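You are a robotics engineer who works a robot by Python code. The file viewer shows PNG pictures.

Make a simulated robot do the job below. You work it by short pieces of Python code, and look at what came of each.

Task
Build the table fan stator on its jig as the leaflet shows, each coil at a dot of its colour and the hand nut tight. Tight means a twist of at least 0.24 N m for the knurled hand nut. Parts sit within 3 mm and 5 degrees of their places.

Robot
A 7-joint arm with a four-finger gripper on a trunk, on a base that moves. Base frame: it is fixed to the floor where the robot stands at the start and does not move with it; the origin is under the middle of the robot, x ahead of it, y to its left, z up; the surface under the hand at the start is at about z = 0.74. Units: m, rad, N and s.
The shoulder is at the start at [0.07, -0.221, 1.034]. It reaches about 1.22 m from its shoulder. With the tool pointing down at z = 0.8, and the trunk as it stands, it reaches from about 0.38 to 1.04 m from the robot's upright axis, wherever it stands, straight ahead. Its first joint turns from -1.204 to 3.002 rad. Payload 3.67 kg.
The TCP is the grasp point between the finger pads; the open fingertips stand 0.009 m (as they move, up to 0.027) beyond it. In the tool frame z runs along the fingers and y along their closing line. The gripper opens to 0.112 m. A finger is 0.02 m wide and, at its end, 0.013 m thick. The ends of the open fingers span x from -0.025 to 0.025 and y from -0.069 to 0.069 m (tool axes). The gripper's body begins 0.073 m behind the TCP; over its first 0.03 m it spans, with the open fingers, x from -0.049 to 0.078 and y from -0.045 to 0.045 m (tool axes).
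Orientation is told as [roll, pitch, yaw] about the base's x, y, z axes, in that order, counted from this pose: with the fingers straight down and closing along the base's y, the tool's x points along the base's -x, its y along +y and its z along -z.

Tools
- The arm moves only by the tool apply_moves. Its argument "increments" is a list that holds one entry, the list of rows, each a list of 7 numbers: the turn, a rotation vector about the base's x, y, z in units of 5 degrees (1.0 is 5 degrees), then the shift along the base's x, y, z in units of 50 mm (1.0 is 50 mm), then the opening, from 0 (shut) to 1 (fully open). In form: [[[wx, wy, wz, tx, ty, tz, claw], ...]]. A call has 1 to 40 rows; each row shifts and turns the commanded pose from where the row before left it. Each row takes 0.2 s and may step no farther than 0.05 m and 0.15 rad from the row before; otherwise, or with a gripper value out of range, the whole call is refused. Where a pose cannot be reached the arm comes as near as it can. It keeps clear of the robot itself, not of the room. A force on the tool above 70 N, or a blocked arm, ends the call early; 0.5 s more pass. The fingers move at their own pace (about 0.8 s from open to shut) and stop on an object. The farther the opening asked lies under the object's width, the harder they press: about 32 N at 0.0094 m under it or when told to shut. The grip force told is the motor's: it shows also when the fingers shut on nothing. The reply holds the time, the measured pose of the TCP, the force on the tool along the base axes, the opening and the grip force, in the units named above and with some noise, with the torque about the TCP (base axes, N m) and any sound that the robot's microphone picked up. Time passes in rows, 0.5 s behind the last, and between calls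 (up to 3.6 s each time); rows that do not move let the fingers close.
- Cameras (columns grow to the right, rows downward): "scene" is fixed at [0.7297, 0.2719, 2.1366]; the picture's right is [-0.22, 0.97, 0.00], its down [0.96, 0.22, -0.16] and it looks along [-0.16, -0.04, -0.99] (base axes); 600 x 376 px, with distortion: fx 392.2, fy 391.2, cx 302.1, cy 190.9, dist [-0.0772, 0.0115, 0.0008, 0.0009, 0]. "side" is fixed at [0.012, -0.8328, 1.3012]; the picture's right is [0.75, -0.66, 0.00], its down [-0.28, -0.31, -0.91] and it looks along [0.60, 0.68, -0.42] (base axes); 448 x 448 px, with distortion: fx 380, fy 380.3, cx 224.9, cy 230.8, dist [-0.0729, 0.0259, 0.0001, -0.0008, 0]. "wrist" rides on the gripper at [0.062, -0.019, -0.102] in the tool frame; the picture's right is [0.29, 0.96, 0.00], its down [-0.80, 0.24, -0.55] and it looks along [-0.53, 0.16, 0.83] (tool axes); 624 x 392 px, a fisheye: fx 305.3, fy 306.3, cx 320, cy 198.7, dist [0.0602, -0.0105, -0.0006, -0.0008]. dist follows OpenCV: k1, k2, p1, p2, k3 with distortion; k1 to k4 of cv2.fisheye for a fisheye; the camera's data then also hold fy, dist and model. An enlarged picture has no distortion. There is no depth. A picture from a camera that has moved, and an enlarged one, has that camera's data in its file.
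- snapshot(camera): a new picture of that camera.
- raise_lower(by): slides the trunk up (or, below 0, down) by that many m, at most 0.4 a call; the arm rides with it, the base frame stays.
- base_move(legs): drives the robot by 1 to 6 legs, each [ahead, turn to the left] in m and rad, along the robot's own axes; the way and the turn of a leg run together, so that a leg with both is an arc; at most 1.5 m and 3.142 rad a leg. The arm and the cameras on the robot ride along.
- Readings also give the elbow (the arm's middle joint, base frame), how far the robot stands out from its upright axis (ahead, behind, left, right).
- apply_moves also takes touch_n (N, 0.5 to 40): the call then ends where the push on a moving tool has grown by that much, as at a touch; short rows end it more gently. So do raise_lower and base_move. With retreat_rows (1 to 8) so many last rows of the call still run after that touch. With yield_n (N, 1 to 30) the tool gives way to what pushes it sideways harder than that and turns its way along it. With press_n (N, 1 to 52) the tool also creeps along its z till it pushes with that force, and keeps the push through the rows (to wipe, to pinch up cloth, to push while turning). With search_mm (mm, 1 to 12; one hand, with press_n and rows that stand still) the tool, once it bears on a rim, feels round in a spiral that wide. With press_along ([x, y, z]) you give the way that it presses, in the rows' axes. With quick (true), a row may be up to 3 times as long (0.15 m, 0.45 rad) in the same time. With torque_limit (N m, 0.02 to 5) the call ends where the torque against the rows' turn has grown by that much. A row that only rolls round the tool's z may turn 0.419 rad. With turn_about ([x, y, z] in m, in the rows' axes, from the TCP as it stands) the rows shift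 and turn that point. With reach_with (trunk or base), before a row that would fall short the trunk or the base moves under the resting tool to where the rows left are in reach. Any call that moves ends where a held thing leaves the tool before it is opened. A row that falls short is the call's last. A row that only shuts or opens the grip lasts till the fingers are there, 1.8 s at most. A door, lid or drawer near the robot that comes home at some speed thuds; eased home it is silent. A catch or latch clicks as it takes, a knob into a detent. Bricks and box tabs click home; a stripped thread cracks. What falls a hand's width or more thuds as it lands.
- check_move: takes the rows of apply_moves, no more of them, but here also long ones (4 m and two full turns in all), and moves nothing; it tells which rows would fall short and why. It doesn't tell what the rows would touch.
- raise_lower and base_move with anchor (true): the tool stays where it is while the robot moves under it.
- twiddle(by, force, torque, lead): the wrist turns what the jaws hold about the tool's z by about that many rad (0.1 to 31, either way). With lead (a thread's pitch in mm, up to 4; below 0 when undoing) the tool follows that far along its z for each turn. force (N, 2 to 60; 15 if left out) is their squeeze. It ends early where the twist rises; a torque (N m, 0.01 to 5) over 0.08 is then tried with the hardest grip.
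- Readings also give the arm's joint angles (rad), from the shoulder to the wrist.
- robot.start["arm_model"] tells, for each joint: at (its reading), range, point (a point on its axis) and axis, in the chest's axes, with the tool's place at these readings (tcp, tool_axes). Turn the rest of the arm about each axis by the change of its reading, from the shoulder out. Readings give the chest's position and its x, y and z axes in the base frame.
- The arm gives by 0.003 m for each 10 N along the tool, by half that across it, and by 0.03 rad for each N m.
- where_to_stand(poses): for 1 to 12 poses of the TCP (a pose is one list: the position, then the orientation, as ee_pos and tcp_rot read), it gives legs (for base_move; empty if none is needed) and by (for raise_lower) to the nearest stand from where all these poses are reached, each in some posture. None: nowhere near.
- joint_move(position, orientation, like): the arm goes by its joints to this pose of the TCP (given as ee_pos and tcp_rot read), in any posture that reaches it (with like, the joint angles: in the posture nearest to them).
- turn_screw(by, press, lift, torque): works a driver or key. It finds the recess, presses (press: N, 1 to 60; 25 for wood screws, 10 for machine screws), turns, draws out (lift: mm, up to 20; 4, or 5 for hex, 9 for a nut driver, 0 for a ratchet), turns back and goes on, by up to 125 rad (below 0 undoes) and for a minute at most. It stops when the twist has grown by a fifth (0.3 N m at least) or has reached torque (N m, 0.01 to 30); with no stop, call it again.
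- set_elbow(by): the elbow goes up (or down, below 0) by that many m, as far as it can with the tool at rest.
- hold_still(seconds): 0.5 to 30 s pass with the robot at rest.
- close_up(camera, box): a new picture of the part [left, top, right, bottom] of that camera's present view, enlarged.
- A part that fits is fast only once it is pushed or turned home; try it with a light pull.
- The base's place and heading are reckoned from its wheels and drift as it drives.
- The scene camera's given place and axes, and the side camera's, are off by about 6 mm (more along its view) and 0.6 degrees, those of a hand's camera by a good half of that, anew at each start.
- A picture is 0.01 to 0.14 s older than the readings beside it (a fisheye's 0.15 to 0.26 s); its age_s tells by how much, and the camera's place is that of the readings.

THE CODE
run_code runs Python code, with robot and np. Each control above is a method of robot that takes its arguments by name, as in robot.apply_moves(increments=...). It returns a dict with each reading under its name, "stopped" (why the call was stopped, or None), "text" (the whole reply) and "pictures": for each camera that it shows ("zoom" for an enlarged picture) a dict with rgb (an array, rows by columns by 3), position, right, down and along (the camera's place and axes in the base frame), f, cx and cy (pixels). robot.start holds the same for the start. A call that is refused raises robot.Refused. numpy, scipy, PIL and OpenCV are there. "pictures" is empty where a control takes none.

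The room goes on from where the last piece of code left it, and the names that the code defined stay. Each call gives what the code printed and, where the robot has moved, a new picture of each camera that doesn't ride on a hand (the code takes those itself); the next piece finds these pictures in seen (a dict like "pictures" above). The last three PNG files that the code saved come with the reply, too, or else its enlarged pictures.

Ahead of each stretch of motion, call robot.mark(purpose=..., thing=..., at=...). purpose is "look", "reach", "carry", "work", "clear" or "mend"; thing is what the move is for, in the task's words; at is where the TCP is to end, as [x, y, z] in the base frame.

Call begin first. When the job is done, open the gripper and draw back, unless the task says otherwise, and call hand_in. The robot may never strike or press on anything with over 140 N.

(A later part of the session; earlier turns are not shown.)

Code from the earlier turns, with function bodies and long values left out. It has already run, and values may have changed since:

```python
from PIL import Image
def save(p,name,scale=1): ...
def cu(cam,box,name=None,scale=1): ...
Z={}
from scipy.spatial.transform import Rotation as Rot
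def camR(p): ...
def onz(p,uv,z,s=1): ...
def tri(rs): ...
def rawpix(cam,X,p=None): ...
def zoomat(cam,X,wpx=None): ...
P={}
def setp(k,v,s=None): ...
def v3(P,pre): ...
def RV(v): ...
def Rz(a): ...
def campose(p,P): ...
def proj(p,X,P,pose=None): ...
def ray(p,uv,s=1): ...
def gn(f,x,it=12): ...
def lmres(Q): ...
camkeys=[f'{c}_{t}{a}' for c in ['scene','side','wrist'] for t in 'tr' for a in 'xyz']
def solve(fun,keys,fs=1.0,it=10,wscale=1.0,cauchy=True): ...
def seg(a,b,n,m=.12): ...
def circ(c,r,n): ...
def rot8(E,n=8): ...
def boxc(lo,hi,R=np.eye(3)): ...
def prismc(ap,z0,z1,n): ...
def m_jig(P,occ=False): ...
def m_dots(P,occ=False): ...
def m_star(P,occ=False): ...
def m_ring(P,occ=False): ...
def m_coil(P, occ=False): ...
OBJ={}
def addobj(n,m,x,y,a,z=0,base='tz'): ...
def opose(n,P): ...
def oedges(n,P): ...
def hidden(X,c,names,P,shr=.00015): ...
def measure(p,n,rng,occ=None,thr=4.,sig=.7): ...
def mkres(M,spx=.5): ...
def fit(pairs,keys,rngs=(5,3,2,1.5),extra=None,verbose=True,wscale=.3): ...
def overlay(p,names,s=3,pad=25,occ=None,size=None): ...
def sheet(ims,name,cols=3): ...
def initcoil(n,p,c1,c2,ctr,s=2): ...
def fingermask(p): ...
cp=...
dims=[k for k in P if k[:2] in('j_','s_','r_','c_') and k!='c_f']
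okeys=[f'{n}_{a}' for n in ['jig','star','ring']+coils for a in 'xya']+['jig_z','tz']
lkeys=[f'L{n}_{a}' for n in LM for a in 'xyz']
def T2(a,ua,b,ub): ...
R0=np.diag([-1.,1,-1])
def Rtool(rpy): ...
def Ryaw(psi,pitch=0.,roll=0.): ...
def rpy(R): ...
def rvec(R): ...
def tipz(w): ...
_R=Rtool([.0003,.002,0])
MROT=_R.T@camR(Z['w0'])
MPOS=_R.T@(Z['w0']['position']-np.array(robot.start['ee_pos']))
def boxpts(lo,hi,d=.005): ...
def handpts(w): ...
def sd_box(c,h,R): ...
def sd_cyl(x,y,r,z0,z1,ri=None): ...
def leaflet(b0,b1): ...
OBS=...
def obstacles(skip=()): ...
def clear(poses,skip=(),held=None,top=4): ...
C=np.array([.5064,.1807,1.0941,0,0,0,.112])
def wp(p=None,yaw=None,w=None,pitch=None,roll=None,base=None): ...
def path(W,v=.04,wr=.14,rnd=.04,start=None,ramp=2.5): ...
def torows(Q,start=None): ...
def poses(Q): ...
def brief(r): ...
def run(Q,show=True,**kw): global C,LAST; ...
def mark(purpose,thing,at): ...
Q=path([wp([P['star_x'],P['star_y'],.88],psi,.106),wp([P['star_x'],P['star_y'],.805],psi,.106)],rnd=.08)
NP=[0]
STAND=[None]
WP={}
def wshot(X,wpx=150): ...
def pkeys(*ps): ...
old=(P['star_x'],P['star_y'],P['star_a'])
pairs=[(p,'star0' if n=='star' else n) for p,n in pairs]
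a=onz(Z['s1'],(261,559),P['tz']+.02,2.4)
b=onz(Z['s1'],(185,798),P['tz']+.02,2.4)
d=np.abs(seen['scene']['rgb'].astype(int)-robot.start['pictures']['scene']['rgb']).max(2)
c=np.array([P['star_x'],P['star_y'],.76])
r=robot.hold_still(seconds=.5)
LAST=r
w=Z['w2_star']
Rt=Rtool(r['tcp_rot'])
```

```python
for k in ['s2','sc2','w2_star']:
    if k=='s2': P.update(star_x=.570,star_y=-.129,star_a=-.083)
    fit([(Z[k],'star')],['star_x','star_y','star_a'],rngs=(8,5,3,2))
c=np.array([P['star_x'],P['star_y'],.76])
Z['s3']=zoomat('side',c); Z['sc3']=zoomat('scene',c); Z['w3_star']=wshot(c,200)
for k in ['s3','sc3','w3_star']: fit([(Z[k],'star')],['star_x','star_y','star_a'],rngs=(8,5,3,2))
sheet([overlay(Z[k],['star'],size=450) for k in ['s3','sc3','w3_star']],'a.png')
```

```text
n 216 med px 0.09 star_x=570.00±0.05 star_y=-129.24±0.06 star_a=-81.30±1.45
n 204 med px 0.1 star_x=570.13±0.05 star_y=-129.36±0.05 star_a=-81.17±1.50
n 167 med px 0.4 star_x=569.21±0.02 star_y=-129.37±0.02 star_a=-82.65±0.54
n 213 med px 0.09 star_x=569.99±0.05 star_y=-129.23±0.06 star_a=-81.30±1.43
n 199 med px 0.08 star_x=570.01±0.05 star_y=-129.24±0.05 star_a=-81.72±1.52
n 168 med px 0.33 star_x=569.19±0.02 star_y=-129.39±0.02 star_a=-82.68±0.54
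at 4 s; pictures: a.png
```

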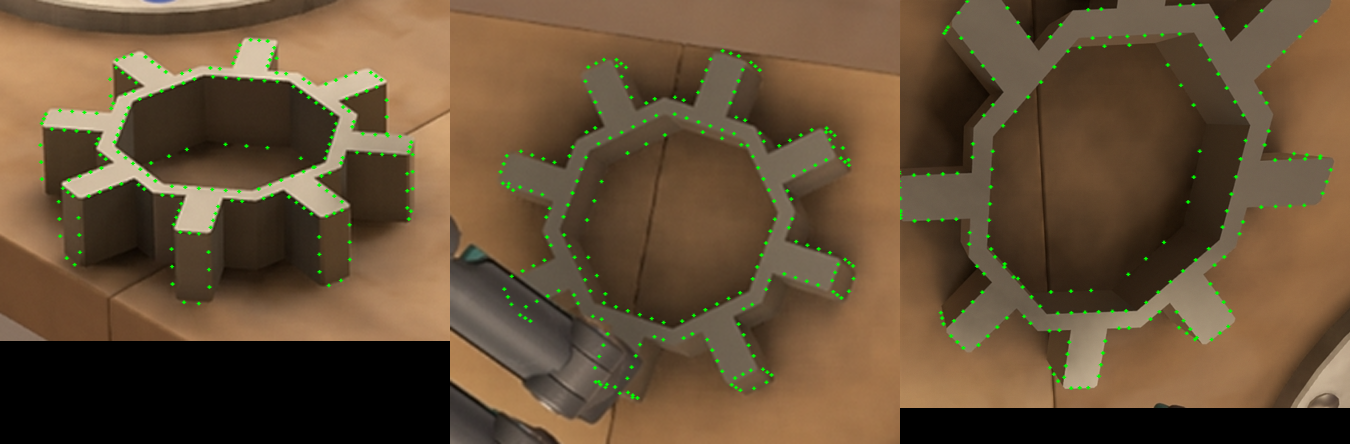

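```python
Z['w3_R']=wshot([.72,-.19,.755],150); Z['w3_jig']=wshot([.64,-.03,.755],150)
MOUNTS=[(MROT,MPOS),(Z['w3_star']['Rt'].T@camR(Z['w3_star']),Z['w3_star']['Rt'].T@(Z['w3_star']['position']-Z['w3_star']['tcp']))]
MROT=Rot.from_matrix([m[0] for m in MOUNTS]).mean().as_matrix(); MPOS=np.mean([m[1] for m in MOUNTS],0)
def toolof(p):
    R=camR(p)@MROT.T; return p['position']-R@MPOS,R
FT=[('w0_jig','w0_jig',-1,[(.025,(468,357)),(.005,(464,717)),(-.005,(462,880)),(-.025,(458,1148))],2,3.),
    ('w0_ring','w0_jig',1,[(.025,(965,490)),(.005,(826,722)),(-.005,(755,822)),(-.025,(644,1006))],2,3.),
    ('side_grip','w0_jig',1,[(.025,(322,903)),(.005,(397,895)),(-.005,(432,889)),(-.025,(506,880))],2.4,1.),
    ('s1','w3_star',1,[(.025,(312,461)),(.005,(405,451))],2.4,1.)]
setp('tip0',-.001,.001)
def ftres(Q):
    o=[]
    for k,kw,sy,pts,s,sg in FT:
        t,R=toolof(Z[kw]); w=Z[kw]['w']
        for x,uv in pts: o.append((proj(Z[k],t+R@[x,sy*w/2,tipz(w)+Q['tip0']],Q)[0]-((np.array(uv)+.5)/s-.5))/sg)
    return np.concatenate(o)
print(ftres(P).round(1))
fit([(Z['w3_star'],'star'),(Z['w3_R'],'R2'),(Z['w3_R'],'R3'),(Z['w3_jig'],'jig'),(Z['s3'],'star'),(Z['sc3'],'star')],pkeys(Z['w3_R'])+['star_x','star_y','star_a'],rngs=(10,6))
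pairs2=[(Z['s3'],'star'),(Z['sc3'],'star'),(Z['w3_star'],'star'),(Z['w3_R'],'R2'),(Z['w3_R'],'R3'),(Z['w3_jig'],'jig')]
setp('pxo',0,.5)
okeys2=okeys+['star0_x','star0_y','star0_a','tip0']
M0=fit(pairs+cp+pairs2,dims+okeys2+camkeys+lkeys+pkeys(Z['w0_jig'],Z['w3_R']),rngs=(3,2,1.5),extra=lambda Q:np.r_[lmres(Q),ftres(Q)*1.5])
print(ftres(P).round(1))
sheet([overlay(Z['w3_star'],['star'],size=700),overlay(Z['w3_R'],['R2','R3'],size=700),overlay(Z['w3_jig'],['jig'],size=700)],'a.png',2)
```

```text
[12.8 14.5 11.4 11.9 10.8  9.6  9.8  8.3 -0.   7.9 -0.9  6.2  0.4  5.9 -0.   4.2  6.1  2.   5.9  1.1  6.5  1.6  5.7  1.2  5.6  0.8  5.2 -1. ]
n 884 med px 0.17 p2_tx=0.78±0.04 p2_ty=0.26±0.03 p2_tz=-0.31±0.05 p2_rx=-0.46±0.30 p2_ry=-0.86±0.45 p2_rz=0.24±0.21 star_x=569.94±0.02 star_y=-129.27±0.03 star_a=-81.85±0.47
n 3490 med px 0.12 j_ap=26.66±0.04 j_h=30.58±0.06 j_rc=29.95±0.06 j_hc=11.57±0.09 j_rd=65.96±0.07 j_rr=6.20±0.02 s_ai=26.84±0.03 s_ah=31.05±0.04 s_rt=46.99±0.05 s_w=9.09±0.04 s_h=20.04±0.07 r_ai=47.15±0.06 r_ro=58.99±0.07 r_h=19.99±0.10 c_t=15.13±0.04 c_w=23.44±0.05 c_h=38.00±0.08 c_ww=9.47±0.07 c_wh=20.49±0.11 jig_x=660.93±0.32 jig_y=6.86±0.28 jig_a=87.29±1.13 star_x=574.19±0.28 star_y=-127.90±0.26 star_a=-84.12±1.12 ring_x=648.83±0.47 ring_y=295.66±0.41 ring_a=224.32±4.33 R1_x=740.74±0.37 R1_y=-98.71±0.35 R1_a=-723.08±7.53 R2_x=719.52±0.36 R2_y=-160.81±0.31 R2_a=265.53±3.62 R3_x=733.18±0.38 R3_y=-220.83±0.34 R3_a=-1511.17±3.06 R4_x=783.74±0.61 R4_y=301.75±0.48 R4_a=-654.94±7.66 B1_x=828.88±0.43 B1_y=-222.66±0.41 B1_a=1528.91±8.23 B2_x=624.50±0.46 B2_y=-388.93±0.39 B2_a=-423.25±5.14 B3_x=670.10±0.58 B3_y=-547.14±0.51 B3_a=677.70±6.51 B4_x=650.75±1.02 B4_y=890.90±0.92 B4_a=-882.93±12.56 jig_z=8.39±0.08 tz=739.22±1.00 star0_x=616.71±0.32 star0_y=-182.12±0.28 star0_a=-23.06±1.57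 tip0=-0.95±0.92 scene_tx=-3.32±1.03 scene_ty=3.93±1.64 scene_tz=-5.69±1.37 scene_rx=-0.86±1.15 scene_ry=-6.88±0.72 scene_rz=-6.15±1.00 side_tx=1.07±1.05 side_ty=-2.82±0.94 side_tz=2.01±0.96 side_rx=1.12±0.34 side_ry=4.81±0.97 side_rz=0.16±0.48 wrist_tx=3.27±0.26 wrist_ty=1.93±0.57 wrist_tz=7.75±0.82 wrist_rx=-6.85±1.16 wrist_ry=-5.08±1.17 wrist_rz=1.30±1.29 p0_tx=0.06±0.19 p0_ty=-0.08±0.19 p0_tz=0.18±0.18 p0_rx=-1.14±1.14 p0_ry=-0.96±1.13 p0_rz=-0.95±1.06 p2_tx=0.01±0.19 p2_ty=0.13±0.19 p2_tz=-0.19±0.18 p2_rx=0.66±1.11 p2_ry=-0.31±1.14 p2_rz=0.29±1.07
[ 0.1  0.2  0.1  1.2  0.1  0.3  0.3  1.2  1.1 -0.4 -0.7  0.   0.3  0.5 -0.6  0.1 -0.1  0.8 -0.2 -0.1  0.5  0.3 -0.3 -0.1  0.6  0.3  0.3 -1.5]
at 4 s; pictures: a.png
```

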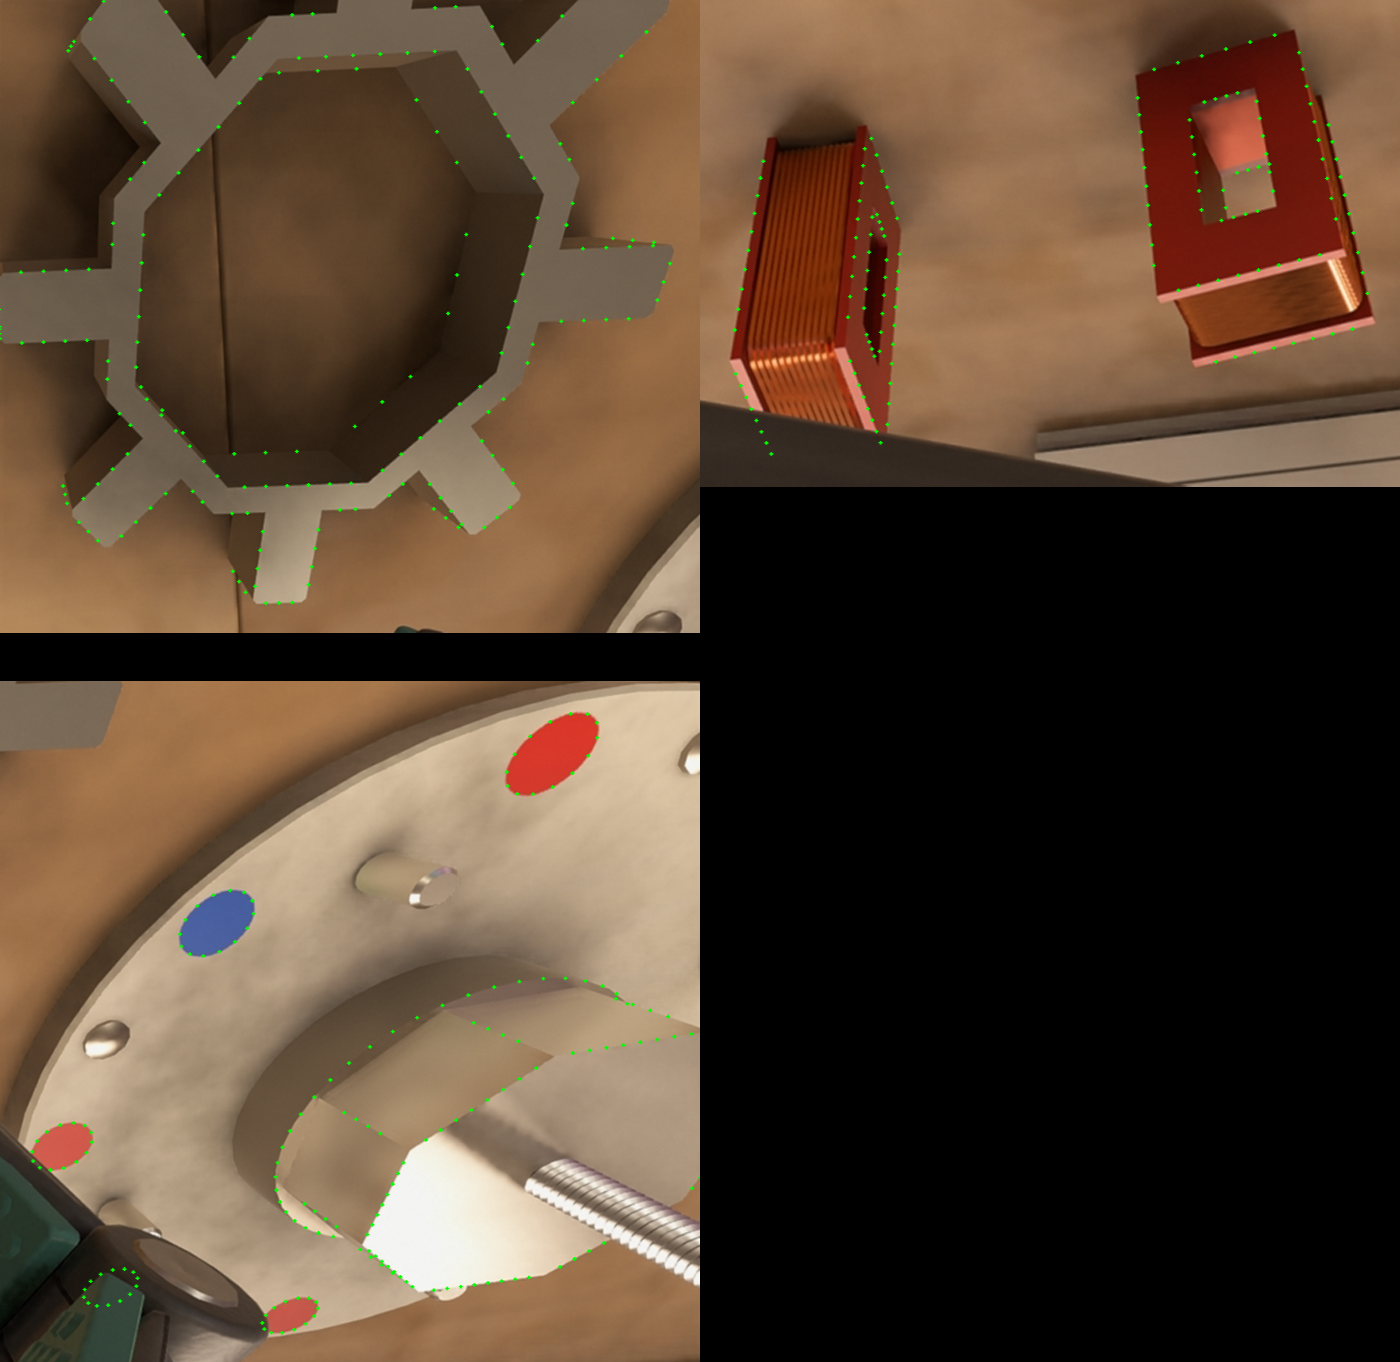

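```python
OFF=np.array([.0045,.001,-.0025])
OBS0=dict(OBS); OBS={k:(lambda X,f=f:f(X-OFF)) for k,f in OBS0.items()}
PAIRS=pairs+cp+pairs2
psi=P['star_a']-np.pi/8; sx,sy=P['star_x'],P['star_y']; zg=P['tz']+.004+.0183
mark('reach','star core',[sx,sy,zg])
Q=path([wp([sx,sy,.795],psi),wp([sx,sy,.782],psi)],v=.025,rnd=.015); print(clear(poses(Q)))
run(Q)
addobj('star1',m_star,sx,sy,P['star_a']); PAIRS=[(p,'star1' if n=='star' else n) for p,n in PAIRS]
Z['w4']=wshot([sx,sy,.755],240)
fit([(Z['w4'],'star')],['star_x','star_y','star_a'],rngs=(10,5,3,2))
t,R=toolof(Z['w4']); print('tool by cam',(t-C[:3])*1e3,rvec(R@Rtool(C[3:6]).T)*1e3)
sheet([overlay(Z['w4'],['star'],size=700)],'a.png')
```

```text
[('star', np.float64(12.4), 5), ('plate', np.float64(28.4), 5), ('table', np.float64(30.7), 5), ('pegs', np.float64(39.7), 0)]
t 5.7 pos [0.5753, -0.1275, 0.7806] rot [0.002, 0.001, -0.472] err [ 1.1  0.4 -1.4  2.2 -0.   4.8] F [0.6, 0.1, -0.8] T [-0.02, 0.02, 0.0] w 0.1064 0.0 q [2.52, 0.066, 0.253, 2.213, -0.552, -0.384, 1.161] 
   {"joints allow a turn about the tool's z of": [2.094, -4.712]}
n 188 med px 0.35 star_x=575.60±0.02 star_y=-126.99±0.02 star_a=-82.67±0.57
tool by cam [ 1.7322 -0.051  -1.3508] [2.8118 0.9997 6.2344]
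at 6 s; pictures: scene, side, a.png
```

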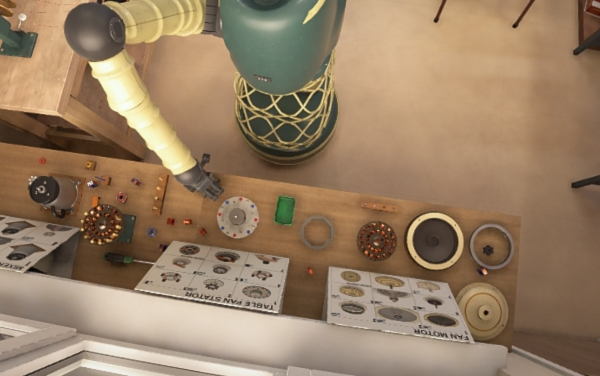

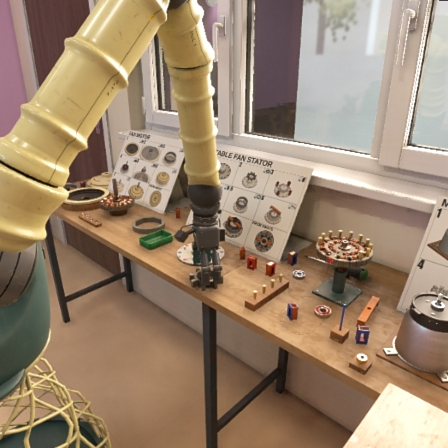

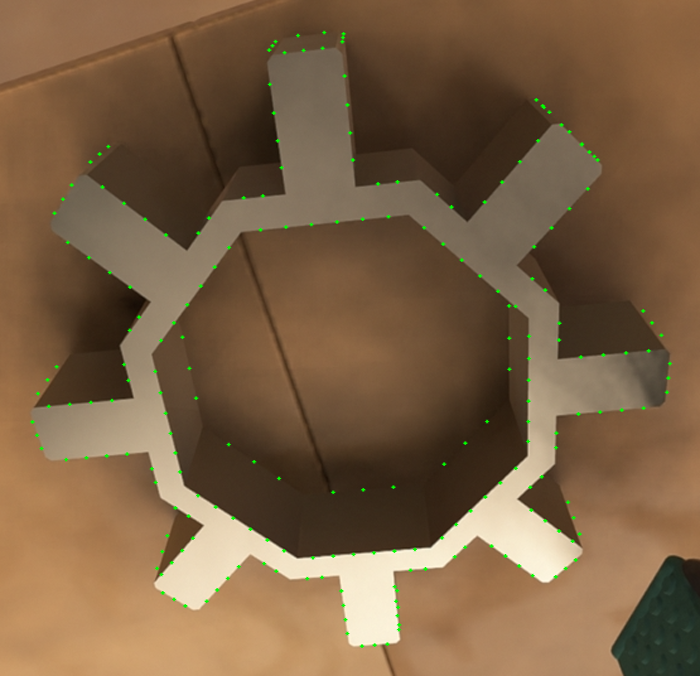

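```python
def truetool(p):
    t,R=toolof(p); dR=RV(v3(P,p['pid']+'_r')); t=p['tcp']+dR@(t-p['tcp'])+v3(P,p['pid']+'_t'); return t,dR@R
def newpose(st=.001,sr=.003):
    NP[0]+=1; WP[LAST['t']]=q=f'p{NP[0]}'
    for a in 'xyz': setp(f'{q}_t{a}',0,st); setp(f'{q}_r{a}',0,sr)
def terr(p):
    t,R=truetool(p); return np.r_[t-p['C'][:3],rvec(R@Rtool(p['C'][3:6]).T)]
newpose(); Z['w5']=wshot([sx,sy,.755],240); Z['s5']=zoomat('side',[sx,sy,.765])
print(Z['w5']['position']-Z['w4']['position'])
fit([(Z['s5'],'star')],['star_x','star_y','star_a'])
fit([(Z['w5'],'star')],pkeys(Z['w5']),rngs=(12,6,3,2)); print(terr(Z['w5'])*1e3)
save(Z['s5'],'a.png',2.4)
```

```text
[0. 0. 0.]
n 129 med px 0.13 star_x=574.09±0.07 star_y=-128.09±0.08 star_a=-83.30±2.16
n 190 med px 0.11 p4_tx=-1.63±0.04 p4_ty=-1.07±0.04 p4_tz=0.33±0.07 p4_rx=-0.03±1.46 p4_ry=0.19±1.51 p4_rz=-0.63±0.62
[ 0.1012 -1.1223 -1.0225  2.7827  1.1864  5.6065]
at 6 s; pictures: a.png
```

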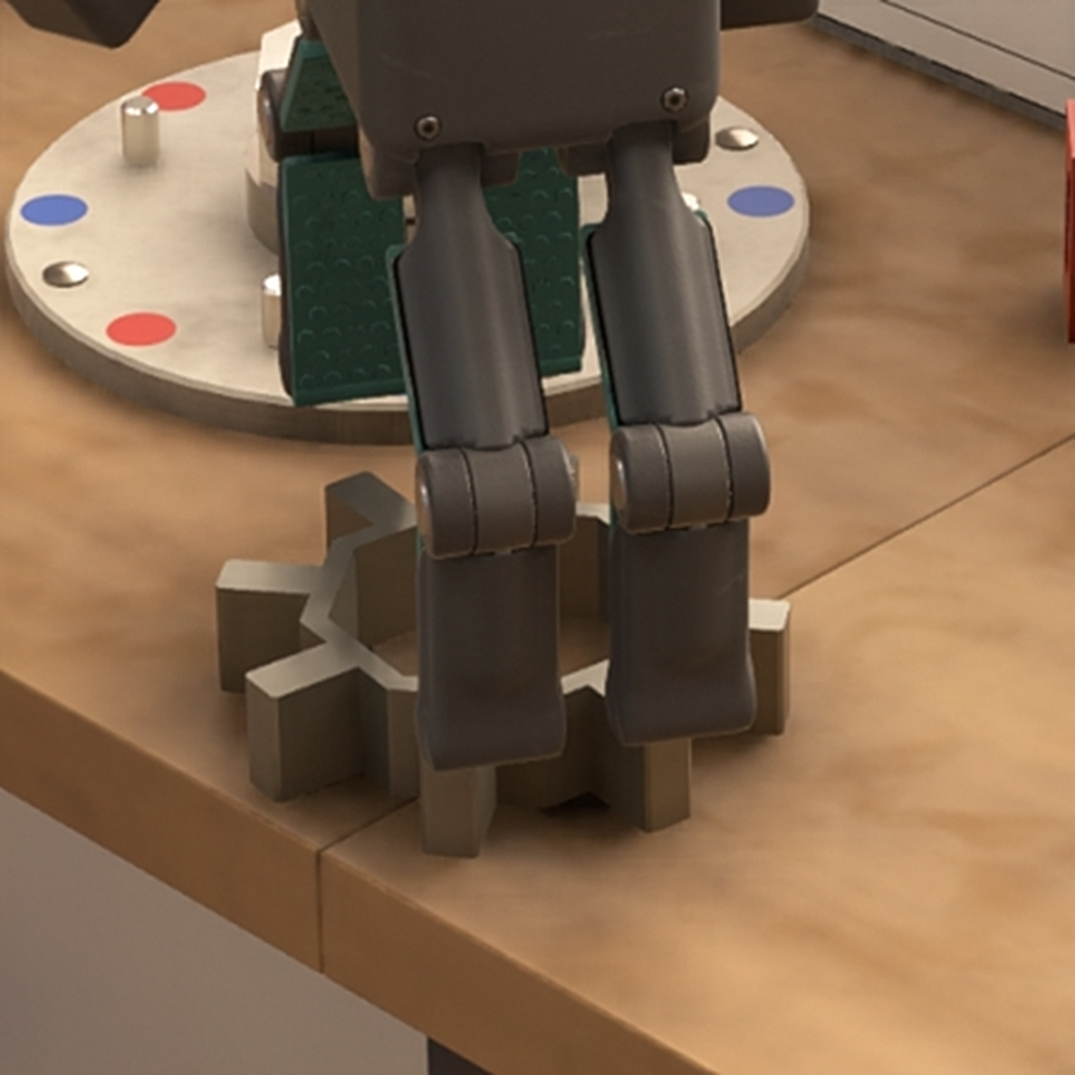

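```python
Q=path([wp([sx,sy+.0007,zg+.0008],psi-.005)],v=.012,ramp=1.5)
Q=np.vstack([Q,wp(w=.075,base=Q[-1])])
r=run(Q)
newpose(); Z['w6']=wshot([sx,sy,.755],260); Z['s6']=zoomat('side',[sx,sy,.765])
fit([(Z['s6'],'star')],['star_x','star_y','star_a'])
fit([(Z['w6'],'star')],pkeys(Z['w6']),rngs=(12,6,3,2)); print(terr(Z['w6'])*1e3)
def inhand(p,n):
    t,R=truetool(p); o,Ro=opose(n,P); return R.T@(o-t),R.T@Ro
h=inhand(Z['w6'],'star'); print(h[0]*1e3,Rot.from_matrix(R0@h[1]).as_euler('xyz'))
save(Z['s6'],'a.png',2); save(Z['w6'],'b.png',1.5)
```

```text
t 7.2 pos [0.5747, -0.1276, 0.7614] rot [0.002, 0.004, -0.48] err [ 0.5 -0.4 -0.9  3.6  2.6  1.8] F [0.7, -0.1, -0.1] T [0.08, 0.1, -0.02] w 0.0901 31.4 q [2.484, 0.045, 0.239, 2.21, -0.55, -0.346, 1.168] 
   {"joints allow a turn about the tool's z of": [2.269, -4.712]}
n 130 med px 0.15 star_x=573.83±0.07 star_y=-128.67±0.08 star_a=-84.88±2.28
n 181 med px 0.11 p5_tx=-1.68±0.03 p5_ty=-0.85±0.02 p5_tz=0.38±0.06 p5_rx=2.36±1.36 p5_ry=0.48±1.31 p5_rz=-1.20±0.61
[ 0.6404 -1.9916 -1.0404  3.1056  2.4956  0.9328]
[ 1.0527 -0.0338 22.0636] [-0.0029 -0.0028  0.396 ]
at 7 s; pictures: scene, side, a.png, b.png
```

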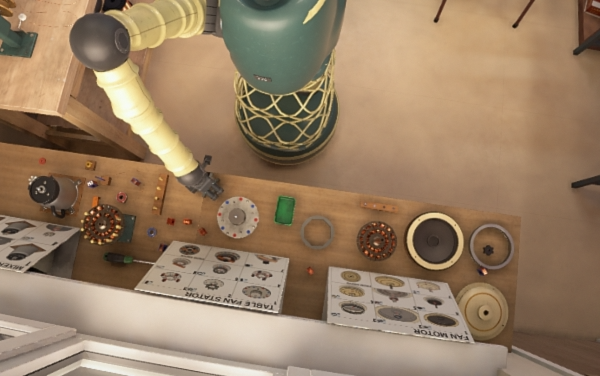

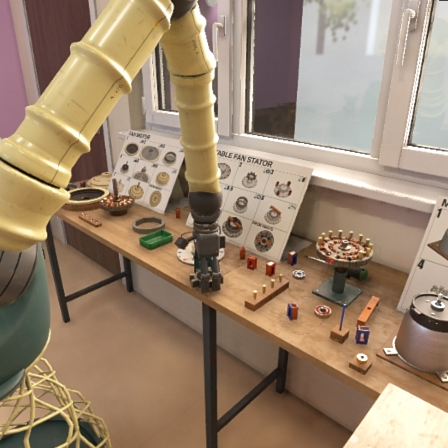

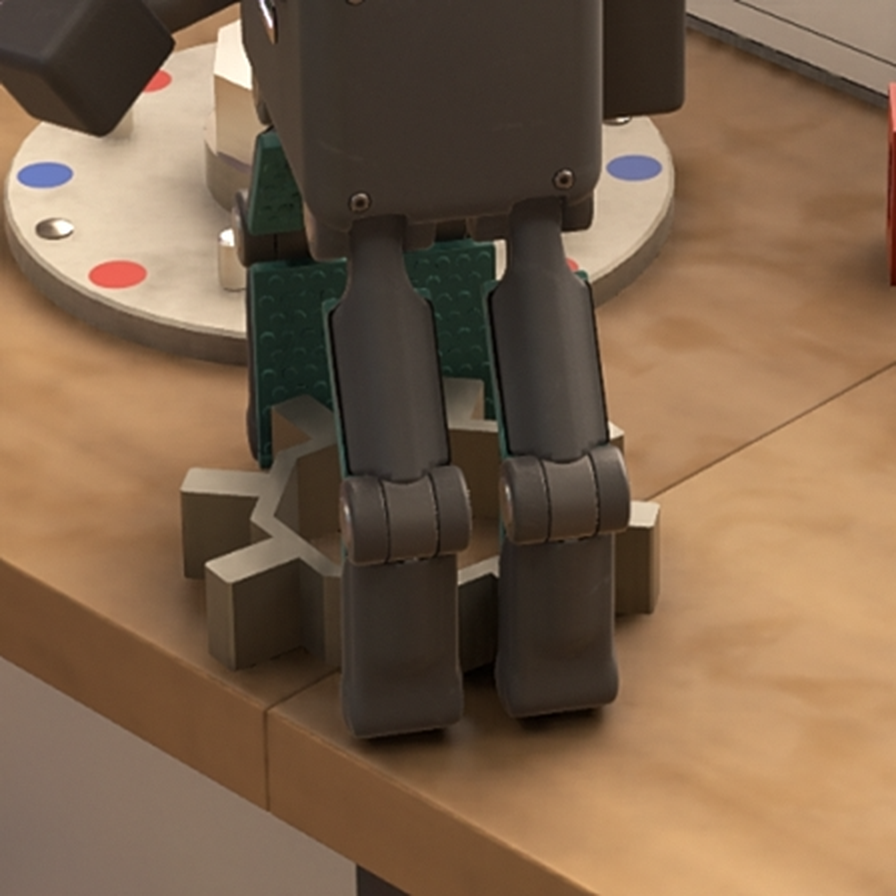

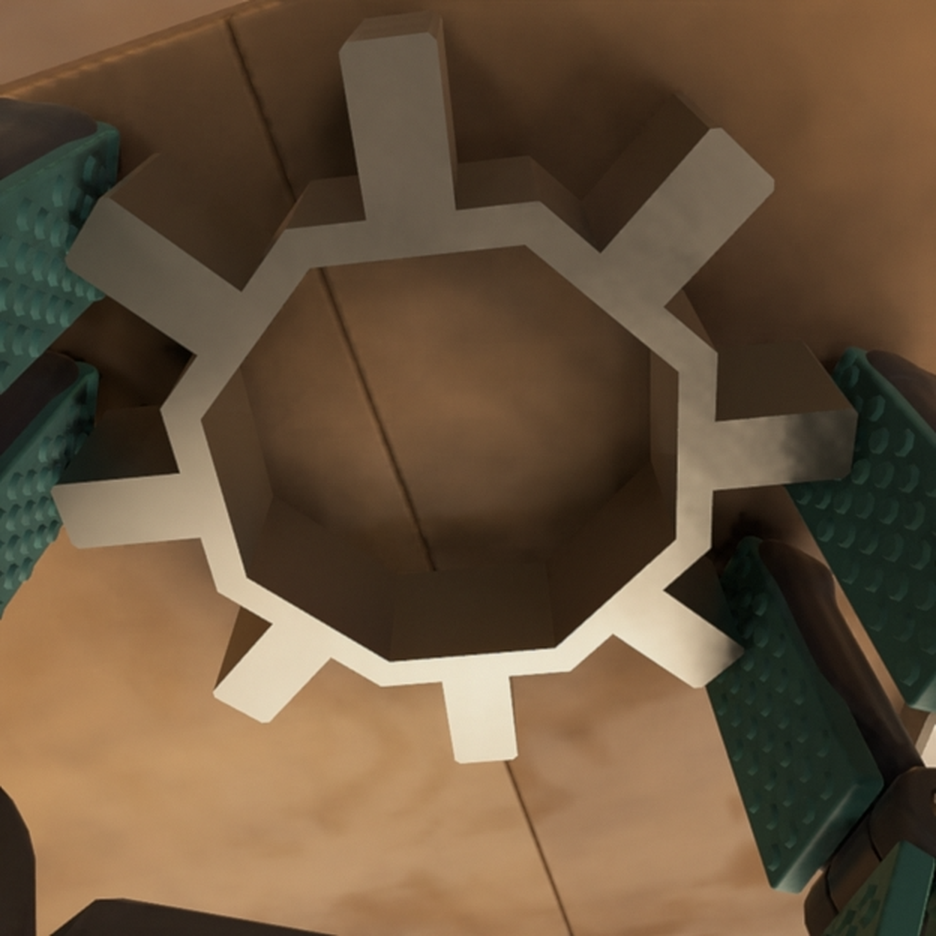

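```python
HELD=h
def jigp(): return np.array([P['jig_x'],P['jig_y'],P['tz']+P['jig_z']])
def toolfor(o,Ro,h=None,near=None,w=None):
    h=h or HELD; R=Ro@h[1].T; e=rpy(R); near=C[5] if near is None else near
    e[2]+=2*np.pi*np.round((near-e[2])/(2*np.pi)); return np.r_[o-R@h[0],e,C[6] if w is None else w]
def setobj(n,o,R):
    a=np.arctan2(R[1,0],R[0,0]); v=rvec(Rz(a).T@R)
    P.update({n+'_x':o[0],n+'_y':o[1],n+'_z':o[2]-P['tz'],n+'_a':a+v[2],n+'_rx':v[0],n+'_ry':v[1]})
def k6(n): return [f'{n}_{a}' for a in ['x','y','z','a','rx','ry']]
q=toolfor(jigp()+[0,0,P['j_h']+.005],Rz(P['jig_a'])); print(q)
mark('carry','star core',q[:3]-[0,0,.024])
Q=path([wp([C[0]+.005,C[1]+.008,.856]),wp([q[0],q[1],.856],base=q),q],v=.025,rnd=.035)
hp=np.vstack([circ([0,0,z],r,48)[:,:3] for z in (.002,.022) for r in (.027,.037,.047)])
print(len(Q),clear(poses([wp(w=.09,base=x) for x in Q]),skip=['star','table','core'],held=hp))
r=run(Q)
def look_held(n,refs,X,wpx=260,side=True,rngs=(14,8,4,2),occ=None):
    newpose(); w=wshot(X,wpx); t,R=truetool(w); setobj(n,t+R@HELD[0],R@HELD[1])
    s=zoomat('side',X) if side else None
    return w,s
w,s=look_held('star',['jig'],jigp()+[0,0,.03],300)
Z['w7'],Z['s7']=w,s
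sheet([overlay(w,['star','jig'],size=900)],'a.png'); sheet([overlay(s,['star','jig'],size=900)],'b.png')
```

```text
[ 0.662   0.0065  0.8052  0.0016  0.0036 -0.3087  0.075 ]
14 [('stud', np.float64(20.9), 9), ('plate', np.float64(24.6), 0), ('R1', np.float64(75.4), 13), ('tray', np.float64(77.0), 13)]
t 10.6 pos [0.662, 0.0059, 0.8043] rot [-0.001, 0.006, -0.312] err [-0.  -0.6 -0.9 -1.8  3.  -3.3] F [0.3, 0.5, -3.2] T [-0.01, -0.01, 0.03] w 0.0901 31.9 q [2.416, -0.017, 0.456, 1.918, -0.506, -0.613, 1.101] 
   {"joints allow a turn about the tool's z of": [1.396, -4.538]}
at 11 s; pictures: scene, side, a.png, b.png
```

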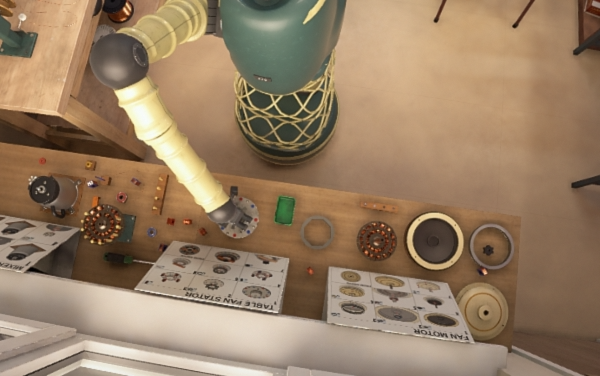

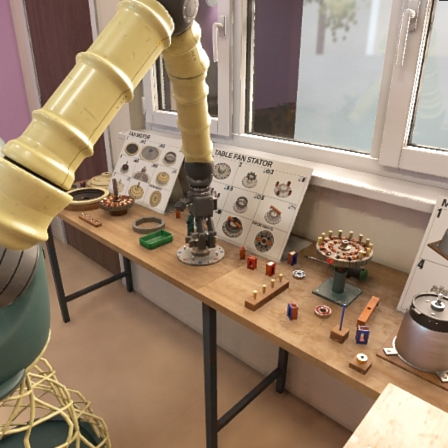

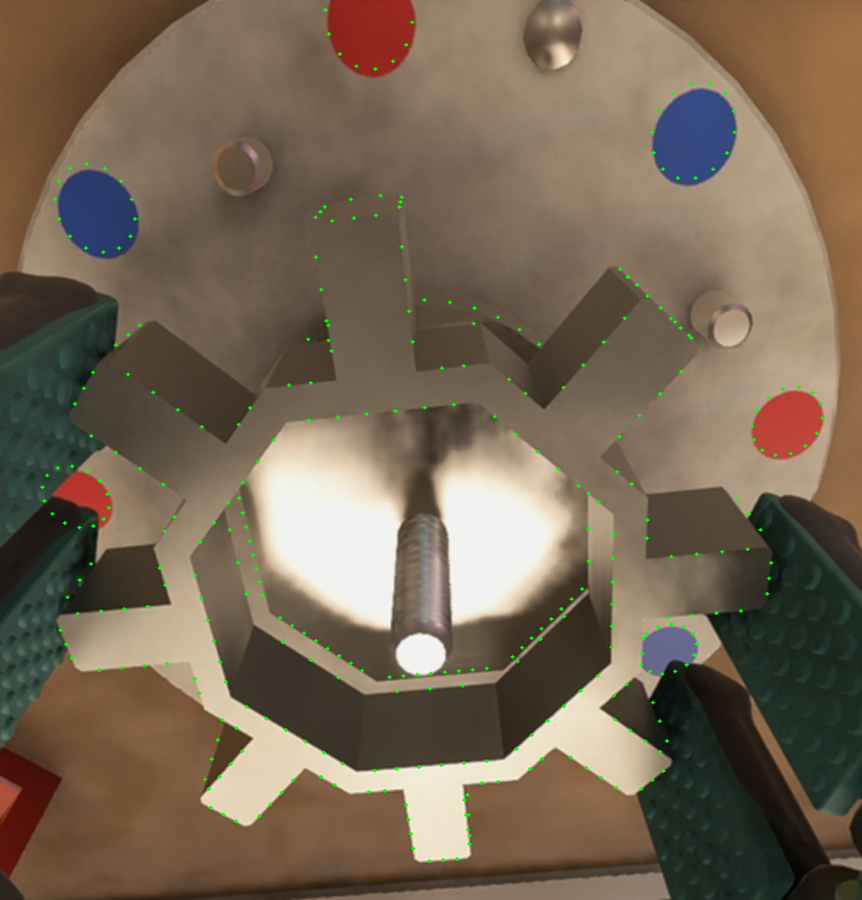

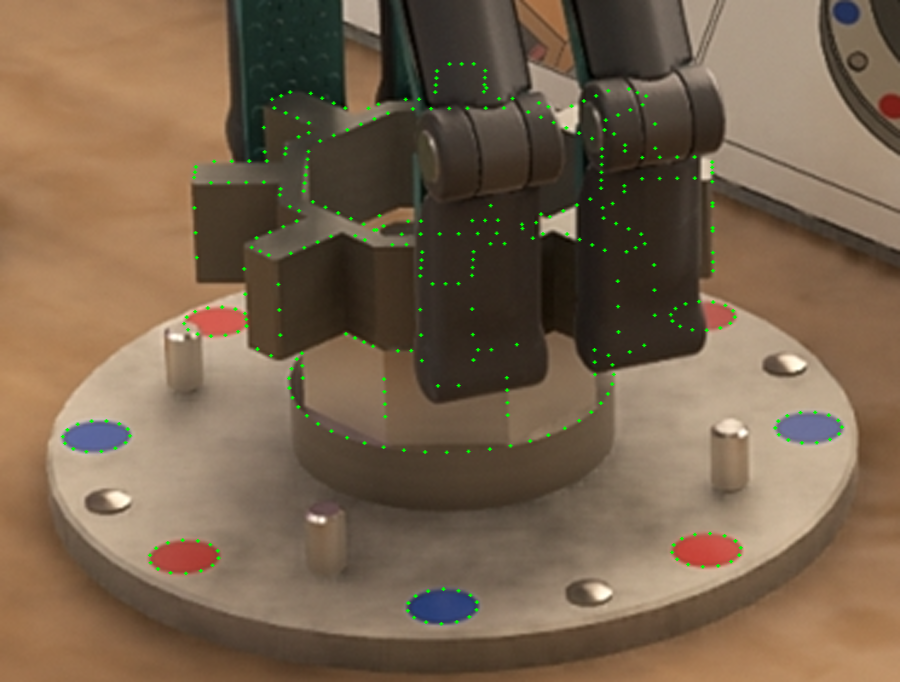

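```python
def m_hand(P,occ=False):
    w=P['hand_w']; t=tipz(w)+.0005; k=t-.049; m=.001
    if not occ: return seg([0,0,0],[0,0,.001],1)
    o=[boxc([-.033,-.046,-.16],[.033,.046,-.072])]
    for sx in (1,-1):
        for sy in (1,-1):
            S=np.diag([sx,sy,1.])
            o.append(boxc([.005-m,w/2-.0005,k],[.025+m+.001,w/2+.018,t],S)); o.append(boxc([.002,min(w/2,.018),-.08],[.028,max(w/2+.023,.038),k+.009],S)) if w<.06 else o.append(boxc([.002,w/2-.015,k-.02],[.028,w/2+.023,k+.009],S))
    return o
OBJ['hand']=(m_hand,None); _op=opose; HANDPOSE=[None]
def opose(n,P):
    if n=='hand': return HANDPOSE[0]
    return _op(n,P)
def sethand(p): HANDPOSE[0]=truetool(p); P['hand_w']=p['w']
def fit_held(n,w,s,refs,occ,rngs=(14,8,4,2),verbose=False):
    global HELD
    ws=w if isinstance(w,list) else [w]; w=ws[0]
    sethand(w)
    fit([(x,m,occ) for x in ws for m in refs],pkeys(w),rngs=rngs,verbose=verbose)
    t,R=truetool(w); setobj(n,t+R@HELD[0],R@HELD[1]); sethand(w)
    fit([(w,n,occ)],k6(n),rngs=(8,4,2),verbose=verbose)
    ss=[] if s is None else s if isinstance(s,list) else [s]
    fit([(x,m,occ) for x in ws for m in refs+[n]]+[(x,n,occ) for x in ss],k6(n)+pkeys(w),rngs=(2,1.5),verbose=verbose)
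    HELD=inhand(w,n)
    print('tool err',(terr(w)*1e3).round(2),'in hand',(HELD[0]*1e3).round(2),Rot.from_matrix(R0@HELD[1]).as_euler('xyz'))
def rel(n,o,R):
    a,B=opose(n,P); return np.r_[R.T@(a-o),rvec(R.T@B)]
fit_held('star',w,s,['jig'],['jig','star','hand'],verbose=True)
print(rel('star',jigp()+[0,0,P['j_h']],Rz(P['jig_a']))*1e3)
sheet([overlay(w,['star','jig'],size=900,occ=['jig','star','hand'])],'a.png')
```

```text
n 95 med px 0.18 p6_tx=-0.87±0.14 p6_ty=-0.29±0.12 p6_tz=0.29±0.12 p6_rx=-0.42±1.94 p6_ry=-0.28±2.34 p6_rz=-0.89±0.84
n 162 med px 0.15 star_x=660.92±0.06 star_y=5.18±0.04 star_z=42.55±0.08 star_a=83.54±0.90 star_rx=-4.30±2.11 star_ry=3.12±1.97
n 328 med px 0.14 star_x=661.01±0.08 star_y=5.12±0.08 star_z=42.42±0.08 star_a=83.70±1.17 star_rx=-3.12±2.14 star_ry=3.11±1.91 p6_tx=-0.80±0.09 p6_ty=-0.38±0.10 p6_tz=0.21±0.09 p6_rx=0.96±1.53 p6_ry=0.64±1.51 p6_rz=-0.73±0.81
tool err [ 0.07 -1.68 -1.42 -2.01  4.12 -3.46] in hand [ 0.95 -0.03 22.2 ] [-0.0044 -0.0039  0.3959]
[-0.0785 -1.7476  3.4477 -3.1193  3.1153 -3.5881]
at 11 s; pictures: a.png
```

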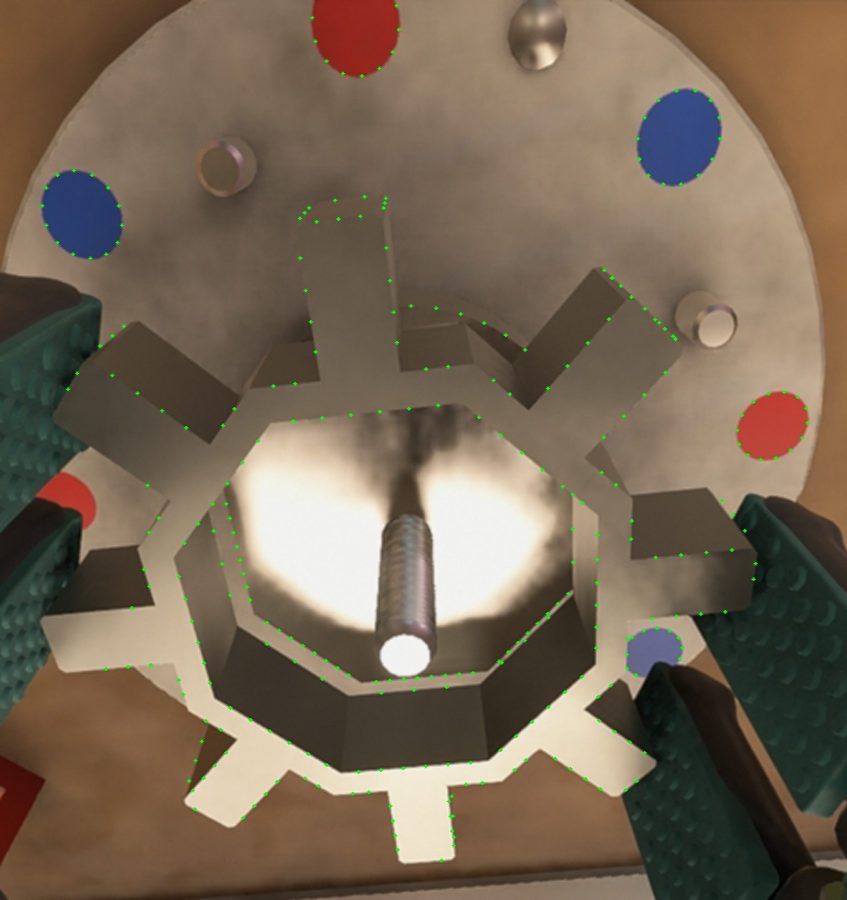

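```python
def corr(w,o,Ro,gr=1.,gt=1.):
    e=terr(w); q=toolfor(o,Ro); R=RV(-e[3:]*gr)@Rtool(q[3:6]); a=rpy(R); a[2]+=2*np.pi*np.round((C[5]-a[2])/(2*np.pi))
    return np.r_[q[:3]-e[:3]*gt,a,C[6]]
q=corr(w,jigp()+[0,0,P['j_h']+.0012],Rz(P['jig_a'])); print((q-C)*1e3)
run(np.array([(C+q)/2,q]))
w,s=look_held('star',['jig'],jigp()+[0,0,.03],300)
fit_held('star',w,s,['jig'],['jig','star','hand'])
print(rel('star',jigp()+[0,0,P['j_h']],Rz(P['jig_a']))*1e3)
```

```text
[-0.1359  1.6765 -2.2458  4.0705 -1.6756  3.6078  0.    ]
t 11.6 pos [0.6619, 0.0084, 0.8029] rot [0.011, 0.003, -0.305] err [ 0.   0.2 -0.1  5.4 -0.6  0.1] F [0.0, -1.3, -4.0] T [-0.03, -0.02, 0.03] w 0.0901 31.7 q [2.414, -0.016, 0.459, 1.922, -0.51, -0.599, 1.096] 
   {"joints allow a turn about the tool's z of": [1.396, -4.538]}
tool err [ 0.57 -1.05 -0.52  5.35  1.07  2.4 ] in hand [ 0.91 -0.02 22.29] [-0.0046 -0.005   0.3959]
[ 0.6789  0.7317  2.0065  6.796  -4.788   5.882 ]
at 12 s; pictures: scene, side, 092_zoom.png, 093_zoom.png
```

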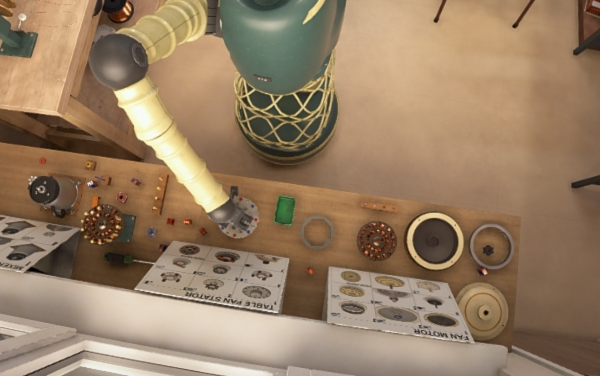

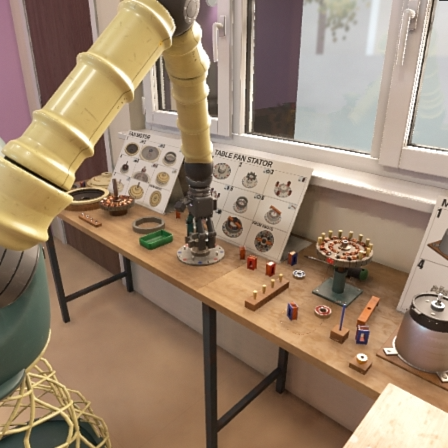

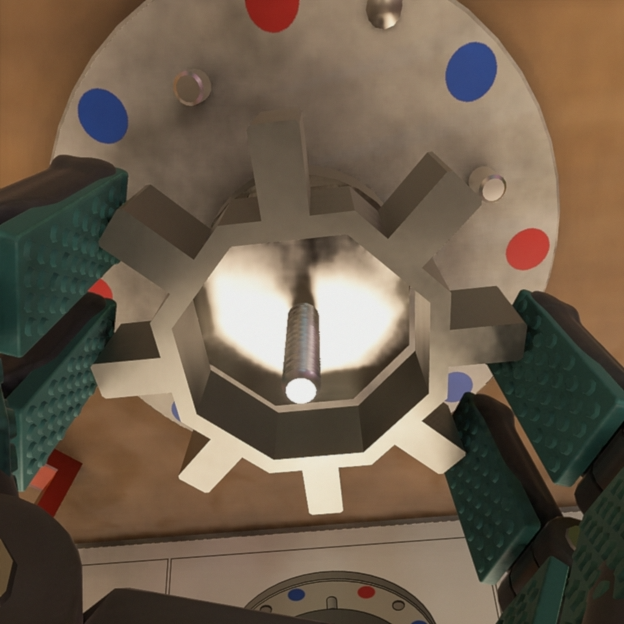

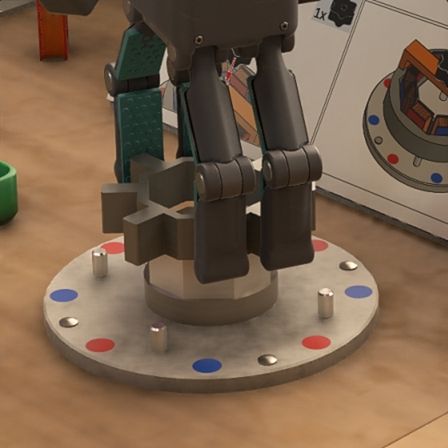

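```python
def corr(w,o,Ro,gr=0.):
    t,R=truetool(w); b=t-w['tcp']; br=rvec(R@w['Rt'].T)
    q=toolfor(o,Ro); R=RV(-br*gr)@Rtool(q[3:6]); a=rpy(R); a[2]+=2*np.pi*np.round((C[5]-a[2])/(2*np.pi))
    print('bias',(b*1e3).round(2),(br*1e3).round(1))
    return np.r_[q[:3]-b,a,C[6]]
q=corr(w,jigp()+[0,0,P['j_h']+.0006],Rz(P['jig_a']),.5); print((q-C)*1e3)
run(np.array([(C+q)/2,q]))
w,s=look_held('star',['jig'],jigp()+[0,0,.03],300)
fit_held('star',w,s,['jig'],['jig','star','hand'])
print(rel('star',jigp()+[0,0,P['j_h']],Rz(P['jig_a']))*1e3)
save(s,'a.png')
```

```text
bias [ 0.54 -1.26 -0.42] [-0.   1.7  2.3]
[-0.4994 -0.4272 -1.5108 -3.0479  3.6458 -4.6614  0.    ]
t 12.6 pos [0.6614, 0.0073, 0.8] rot [0.005, 0.009, -0.308] err [ 0.  -0.5 -1.5  3.3  2.5  1.8] F [0.6, 0.6, -2.9] T [-0.01, -0.03, 0.01] w 0.0901 31.6 q [2.41, -0.016, 0.457, 1.92, -0.506, -0.604, 1.098] 
   {"joints allow a turn about the tool's z of": [1.396, -4.538]}
tool err [-0.   -2.18 -0.99  5.77  4.74 -2.07] in hand [ 0.99 -0.04 22.17] [-0.0042 -0.0027  0.3958]
[-0.7775 -0.7204  0.1579  6.5568  5.7034 -3.3536]
at 13 s; pictures: scene, side, a.png
```

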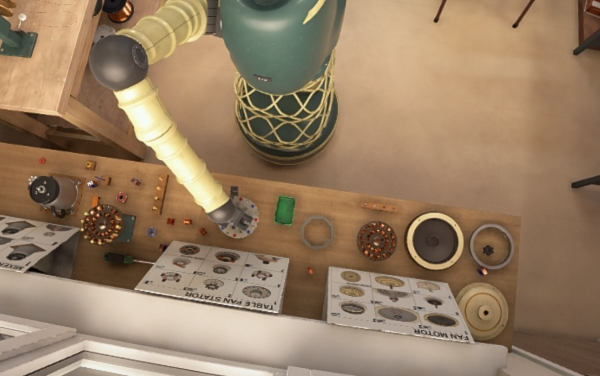

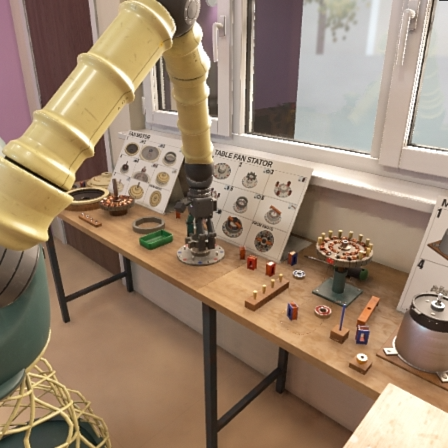

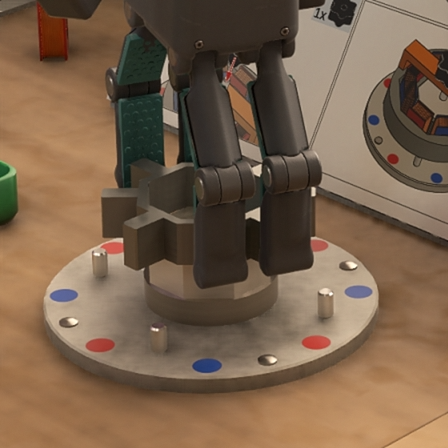

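```python
mark('work','star core',C[:3]-[0,0,.019])
r=run(np.array([C,C]),press_n=10,search_mm=2)
print(r['text'])
w,s=look_held('star',['jig'],jigp()+[0,0,.03],300)
fit_held('star',w,s,['jig'],['jig','star','hand'])
print(rel('star',jigp()+[0,0,P['j_hc']],Rz(P['jig_a']))*1e3)
save(s,'a.png',2)
```

```text
t 19.0 pos [0.6613, 0.0084, 0.7808] rot [0.001, 0.005, -0.304] err [ -0.1   0.6 -20.7  -1.7  -0.1   5.8] F [-1.9, -2.3, -1.7] T [0.02, -0.04, -0.01] w 0.0901 32.2 q [2.386, -0.04, 0.44, 1.915, -0.503, -0.572, 1.091] STOP:stopped in row 2: it sank and bears again, or is held from two sides; the commanded pose is now the measured one
   {'mean force': [0.7, 0.01, 2.89], "joints allow a turn about the tool's z of": [1.222, -4.538], 'the tool went since the first touch': [0.0004, 0.0003, 0.0], 'stopped in row 2': 'it sank and bears again, or is held from two sides; the commanded pose is now the measured one'}
t: 19.0
ee_pos: [0.6613, 0.0084, 0.7808]
tcp_rot: [0.001, 0.005, -0.304]
wrist_force: [-1.9, -2.3, -1.7]
mean force: [0.7, 0.01, 2.89]
ft_torque: [0.02, -0.04, -0.01]
grip_width: 0.0901
grasp_force: 32.2
joint angles: [2.386, -0.04, 0.44, 1.915, -0.503, -0.572, 1.091]
elbow: [0.45, -0.1828, 1.3899]
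joints allow a turn about the tool's z of: [1.222, -4.538]
the tool went since the first touch: [0.0004, 0.0003, 0.0]
trunk travel left (down, up): [-0.482, 0.358]
robot x, y, heading: [-0.0, 0.0021, 0.001]
stands out: [0.733, 0.28, 0.3, 0.3]
chest position: [0.0006, -0.0015, 1.0344]
chest axes: [[1.0, 0.0005, -0.0001], [-0.0005, 1.0, 0.0004], [0.0001, -0.0004, 1.0]]
stopped in row 2: it sank and bears again, or is held from two sides; the commanded pose is now the measured one
tool err [  0.73  -1.07 -20.22   0.75  -0.15   6.87] in hand [ 1.   -0.05 22.12] [-0.0047 -0.0047  0.3957]
[ 0.1194  0.1881 -0.0093  0.6031 -0.709   5.5336]
at 19 s; pictures: scene, side, a.png
```

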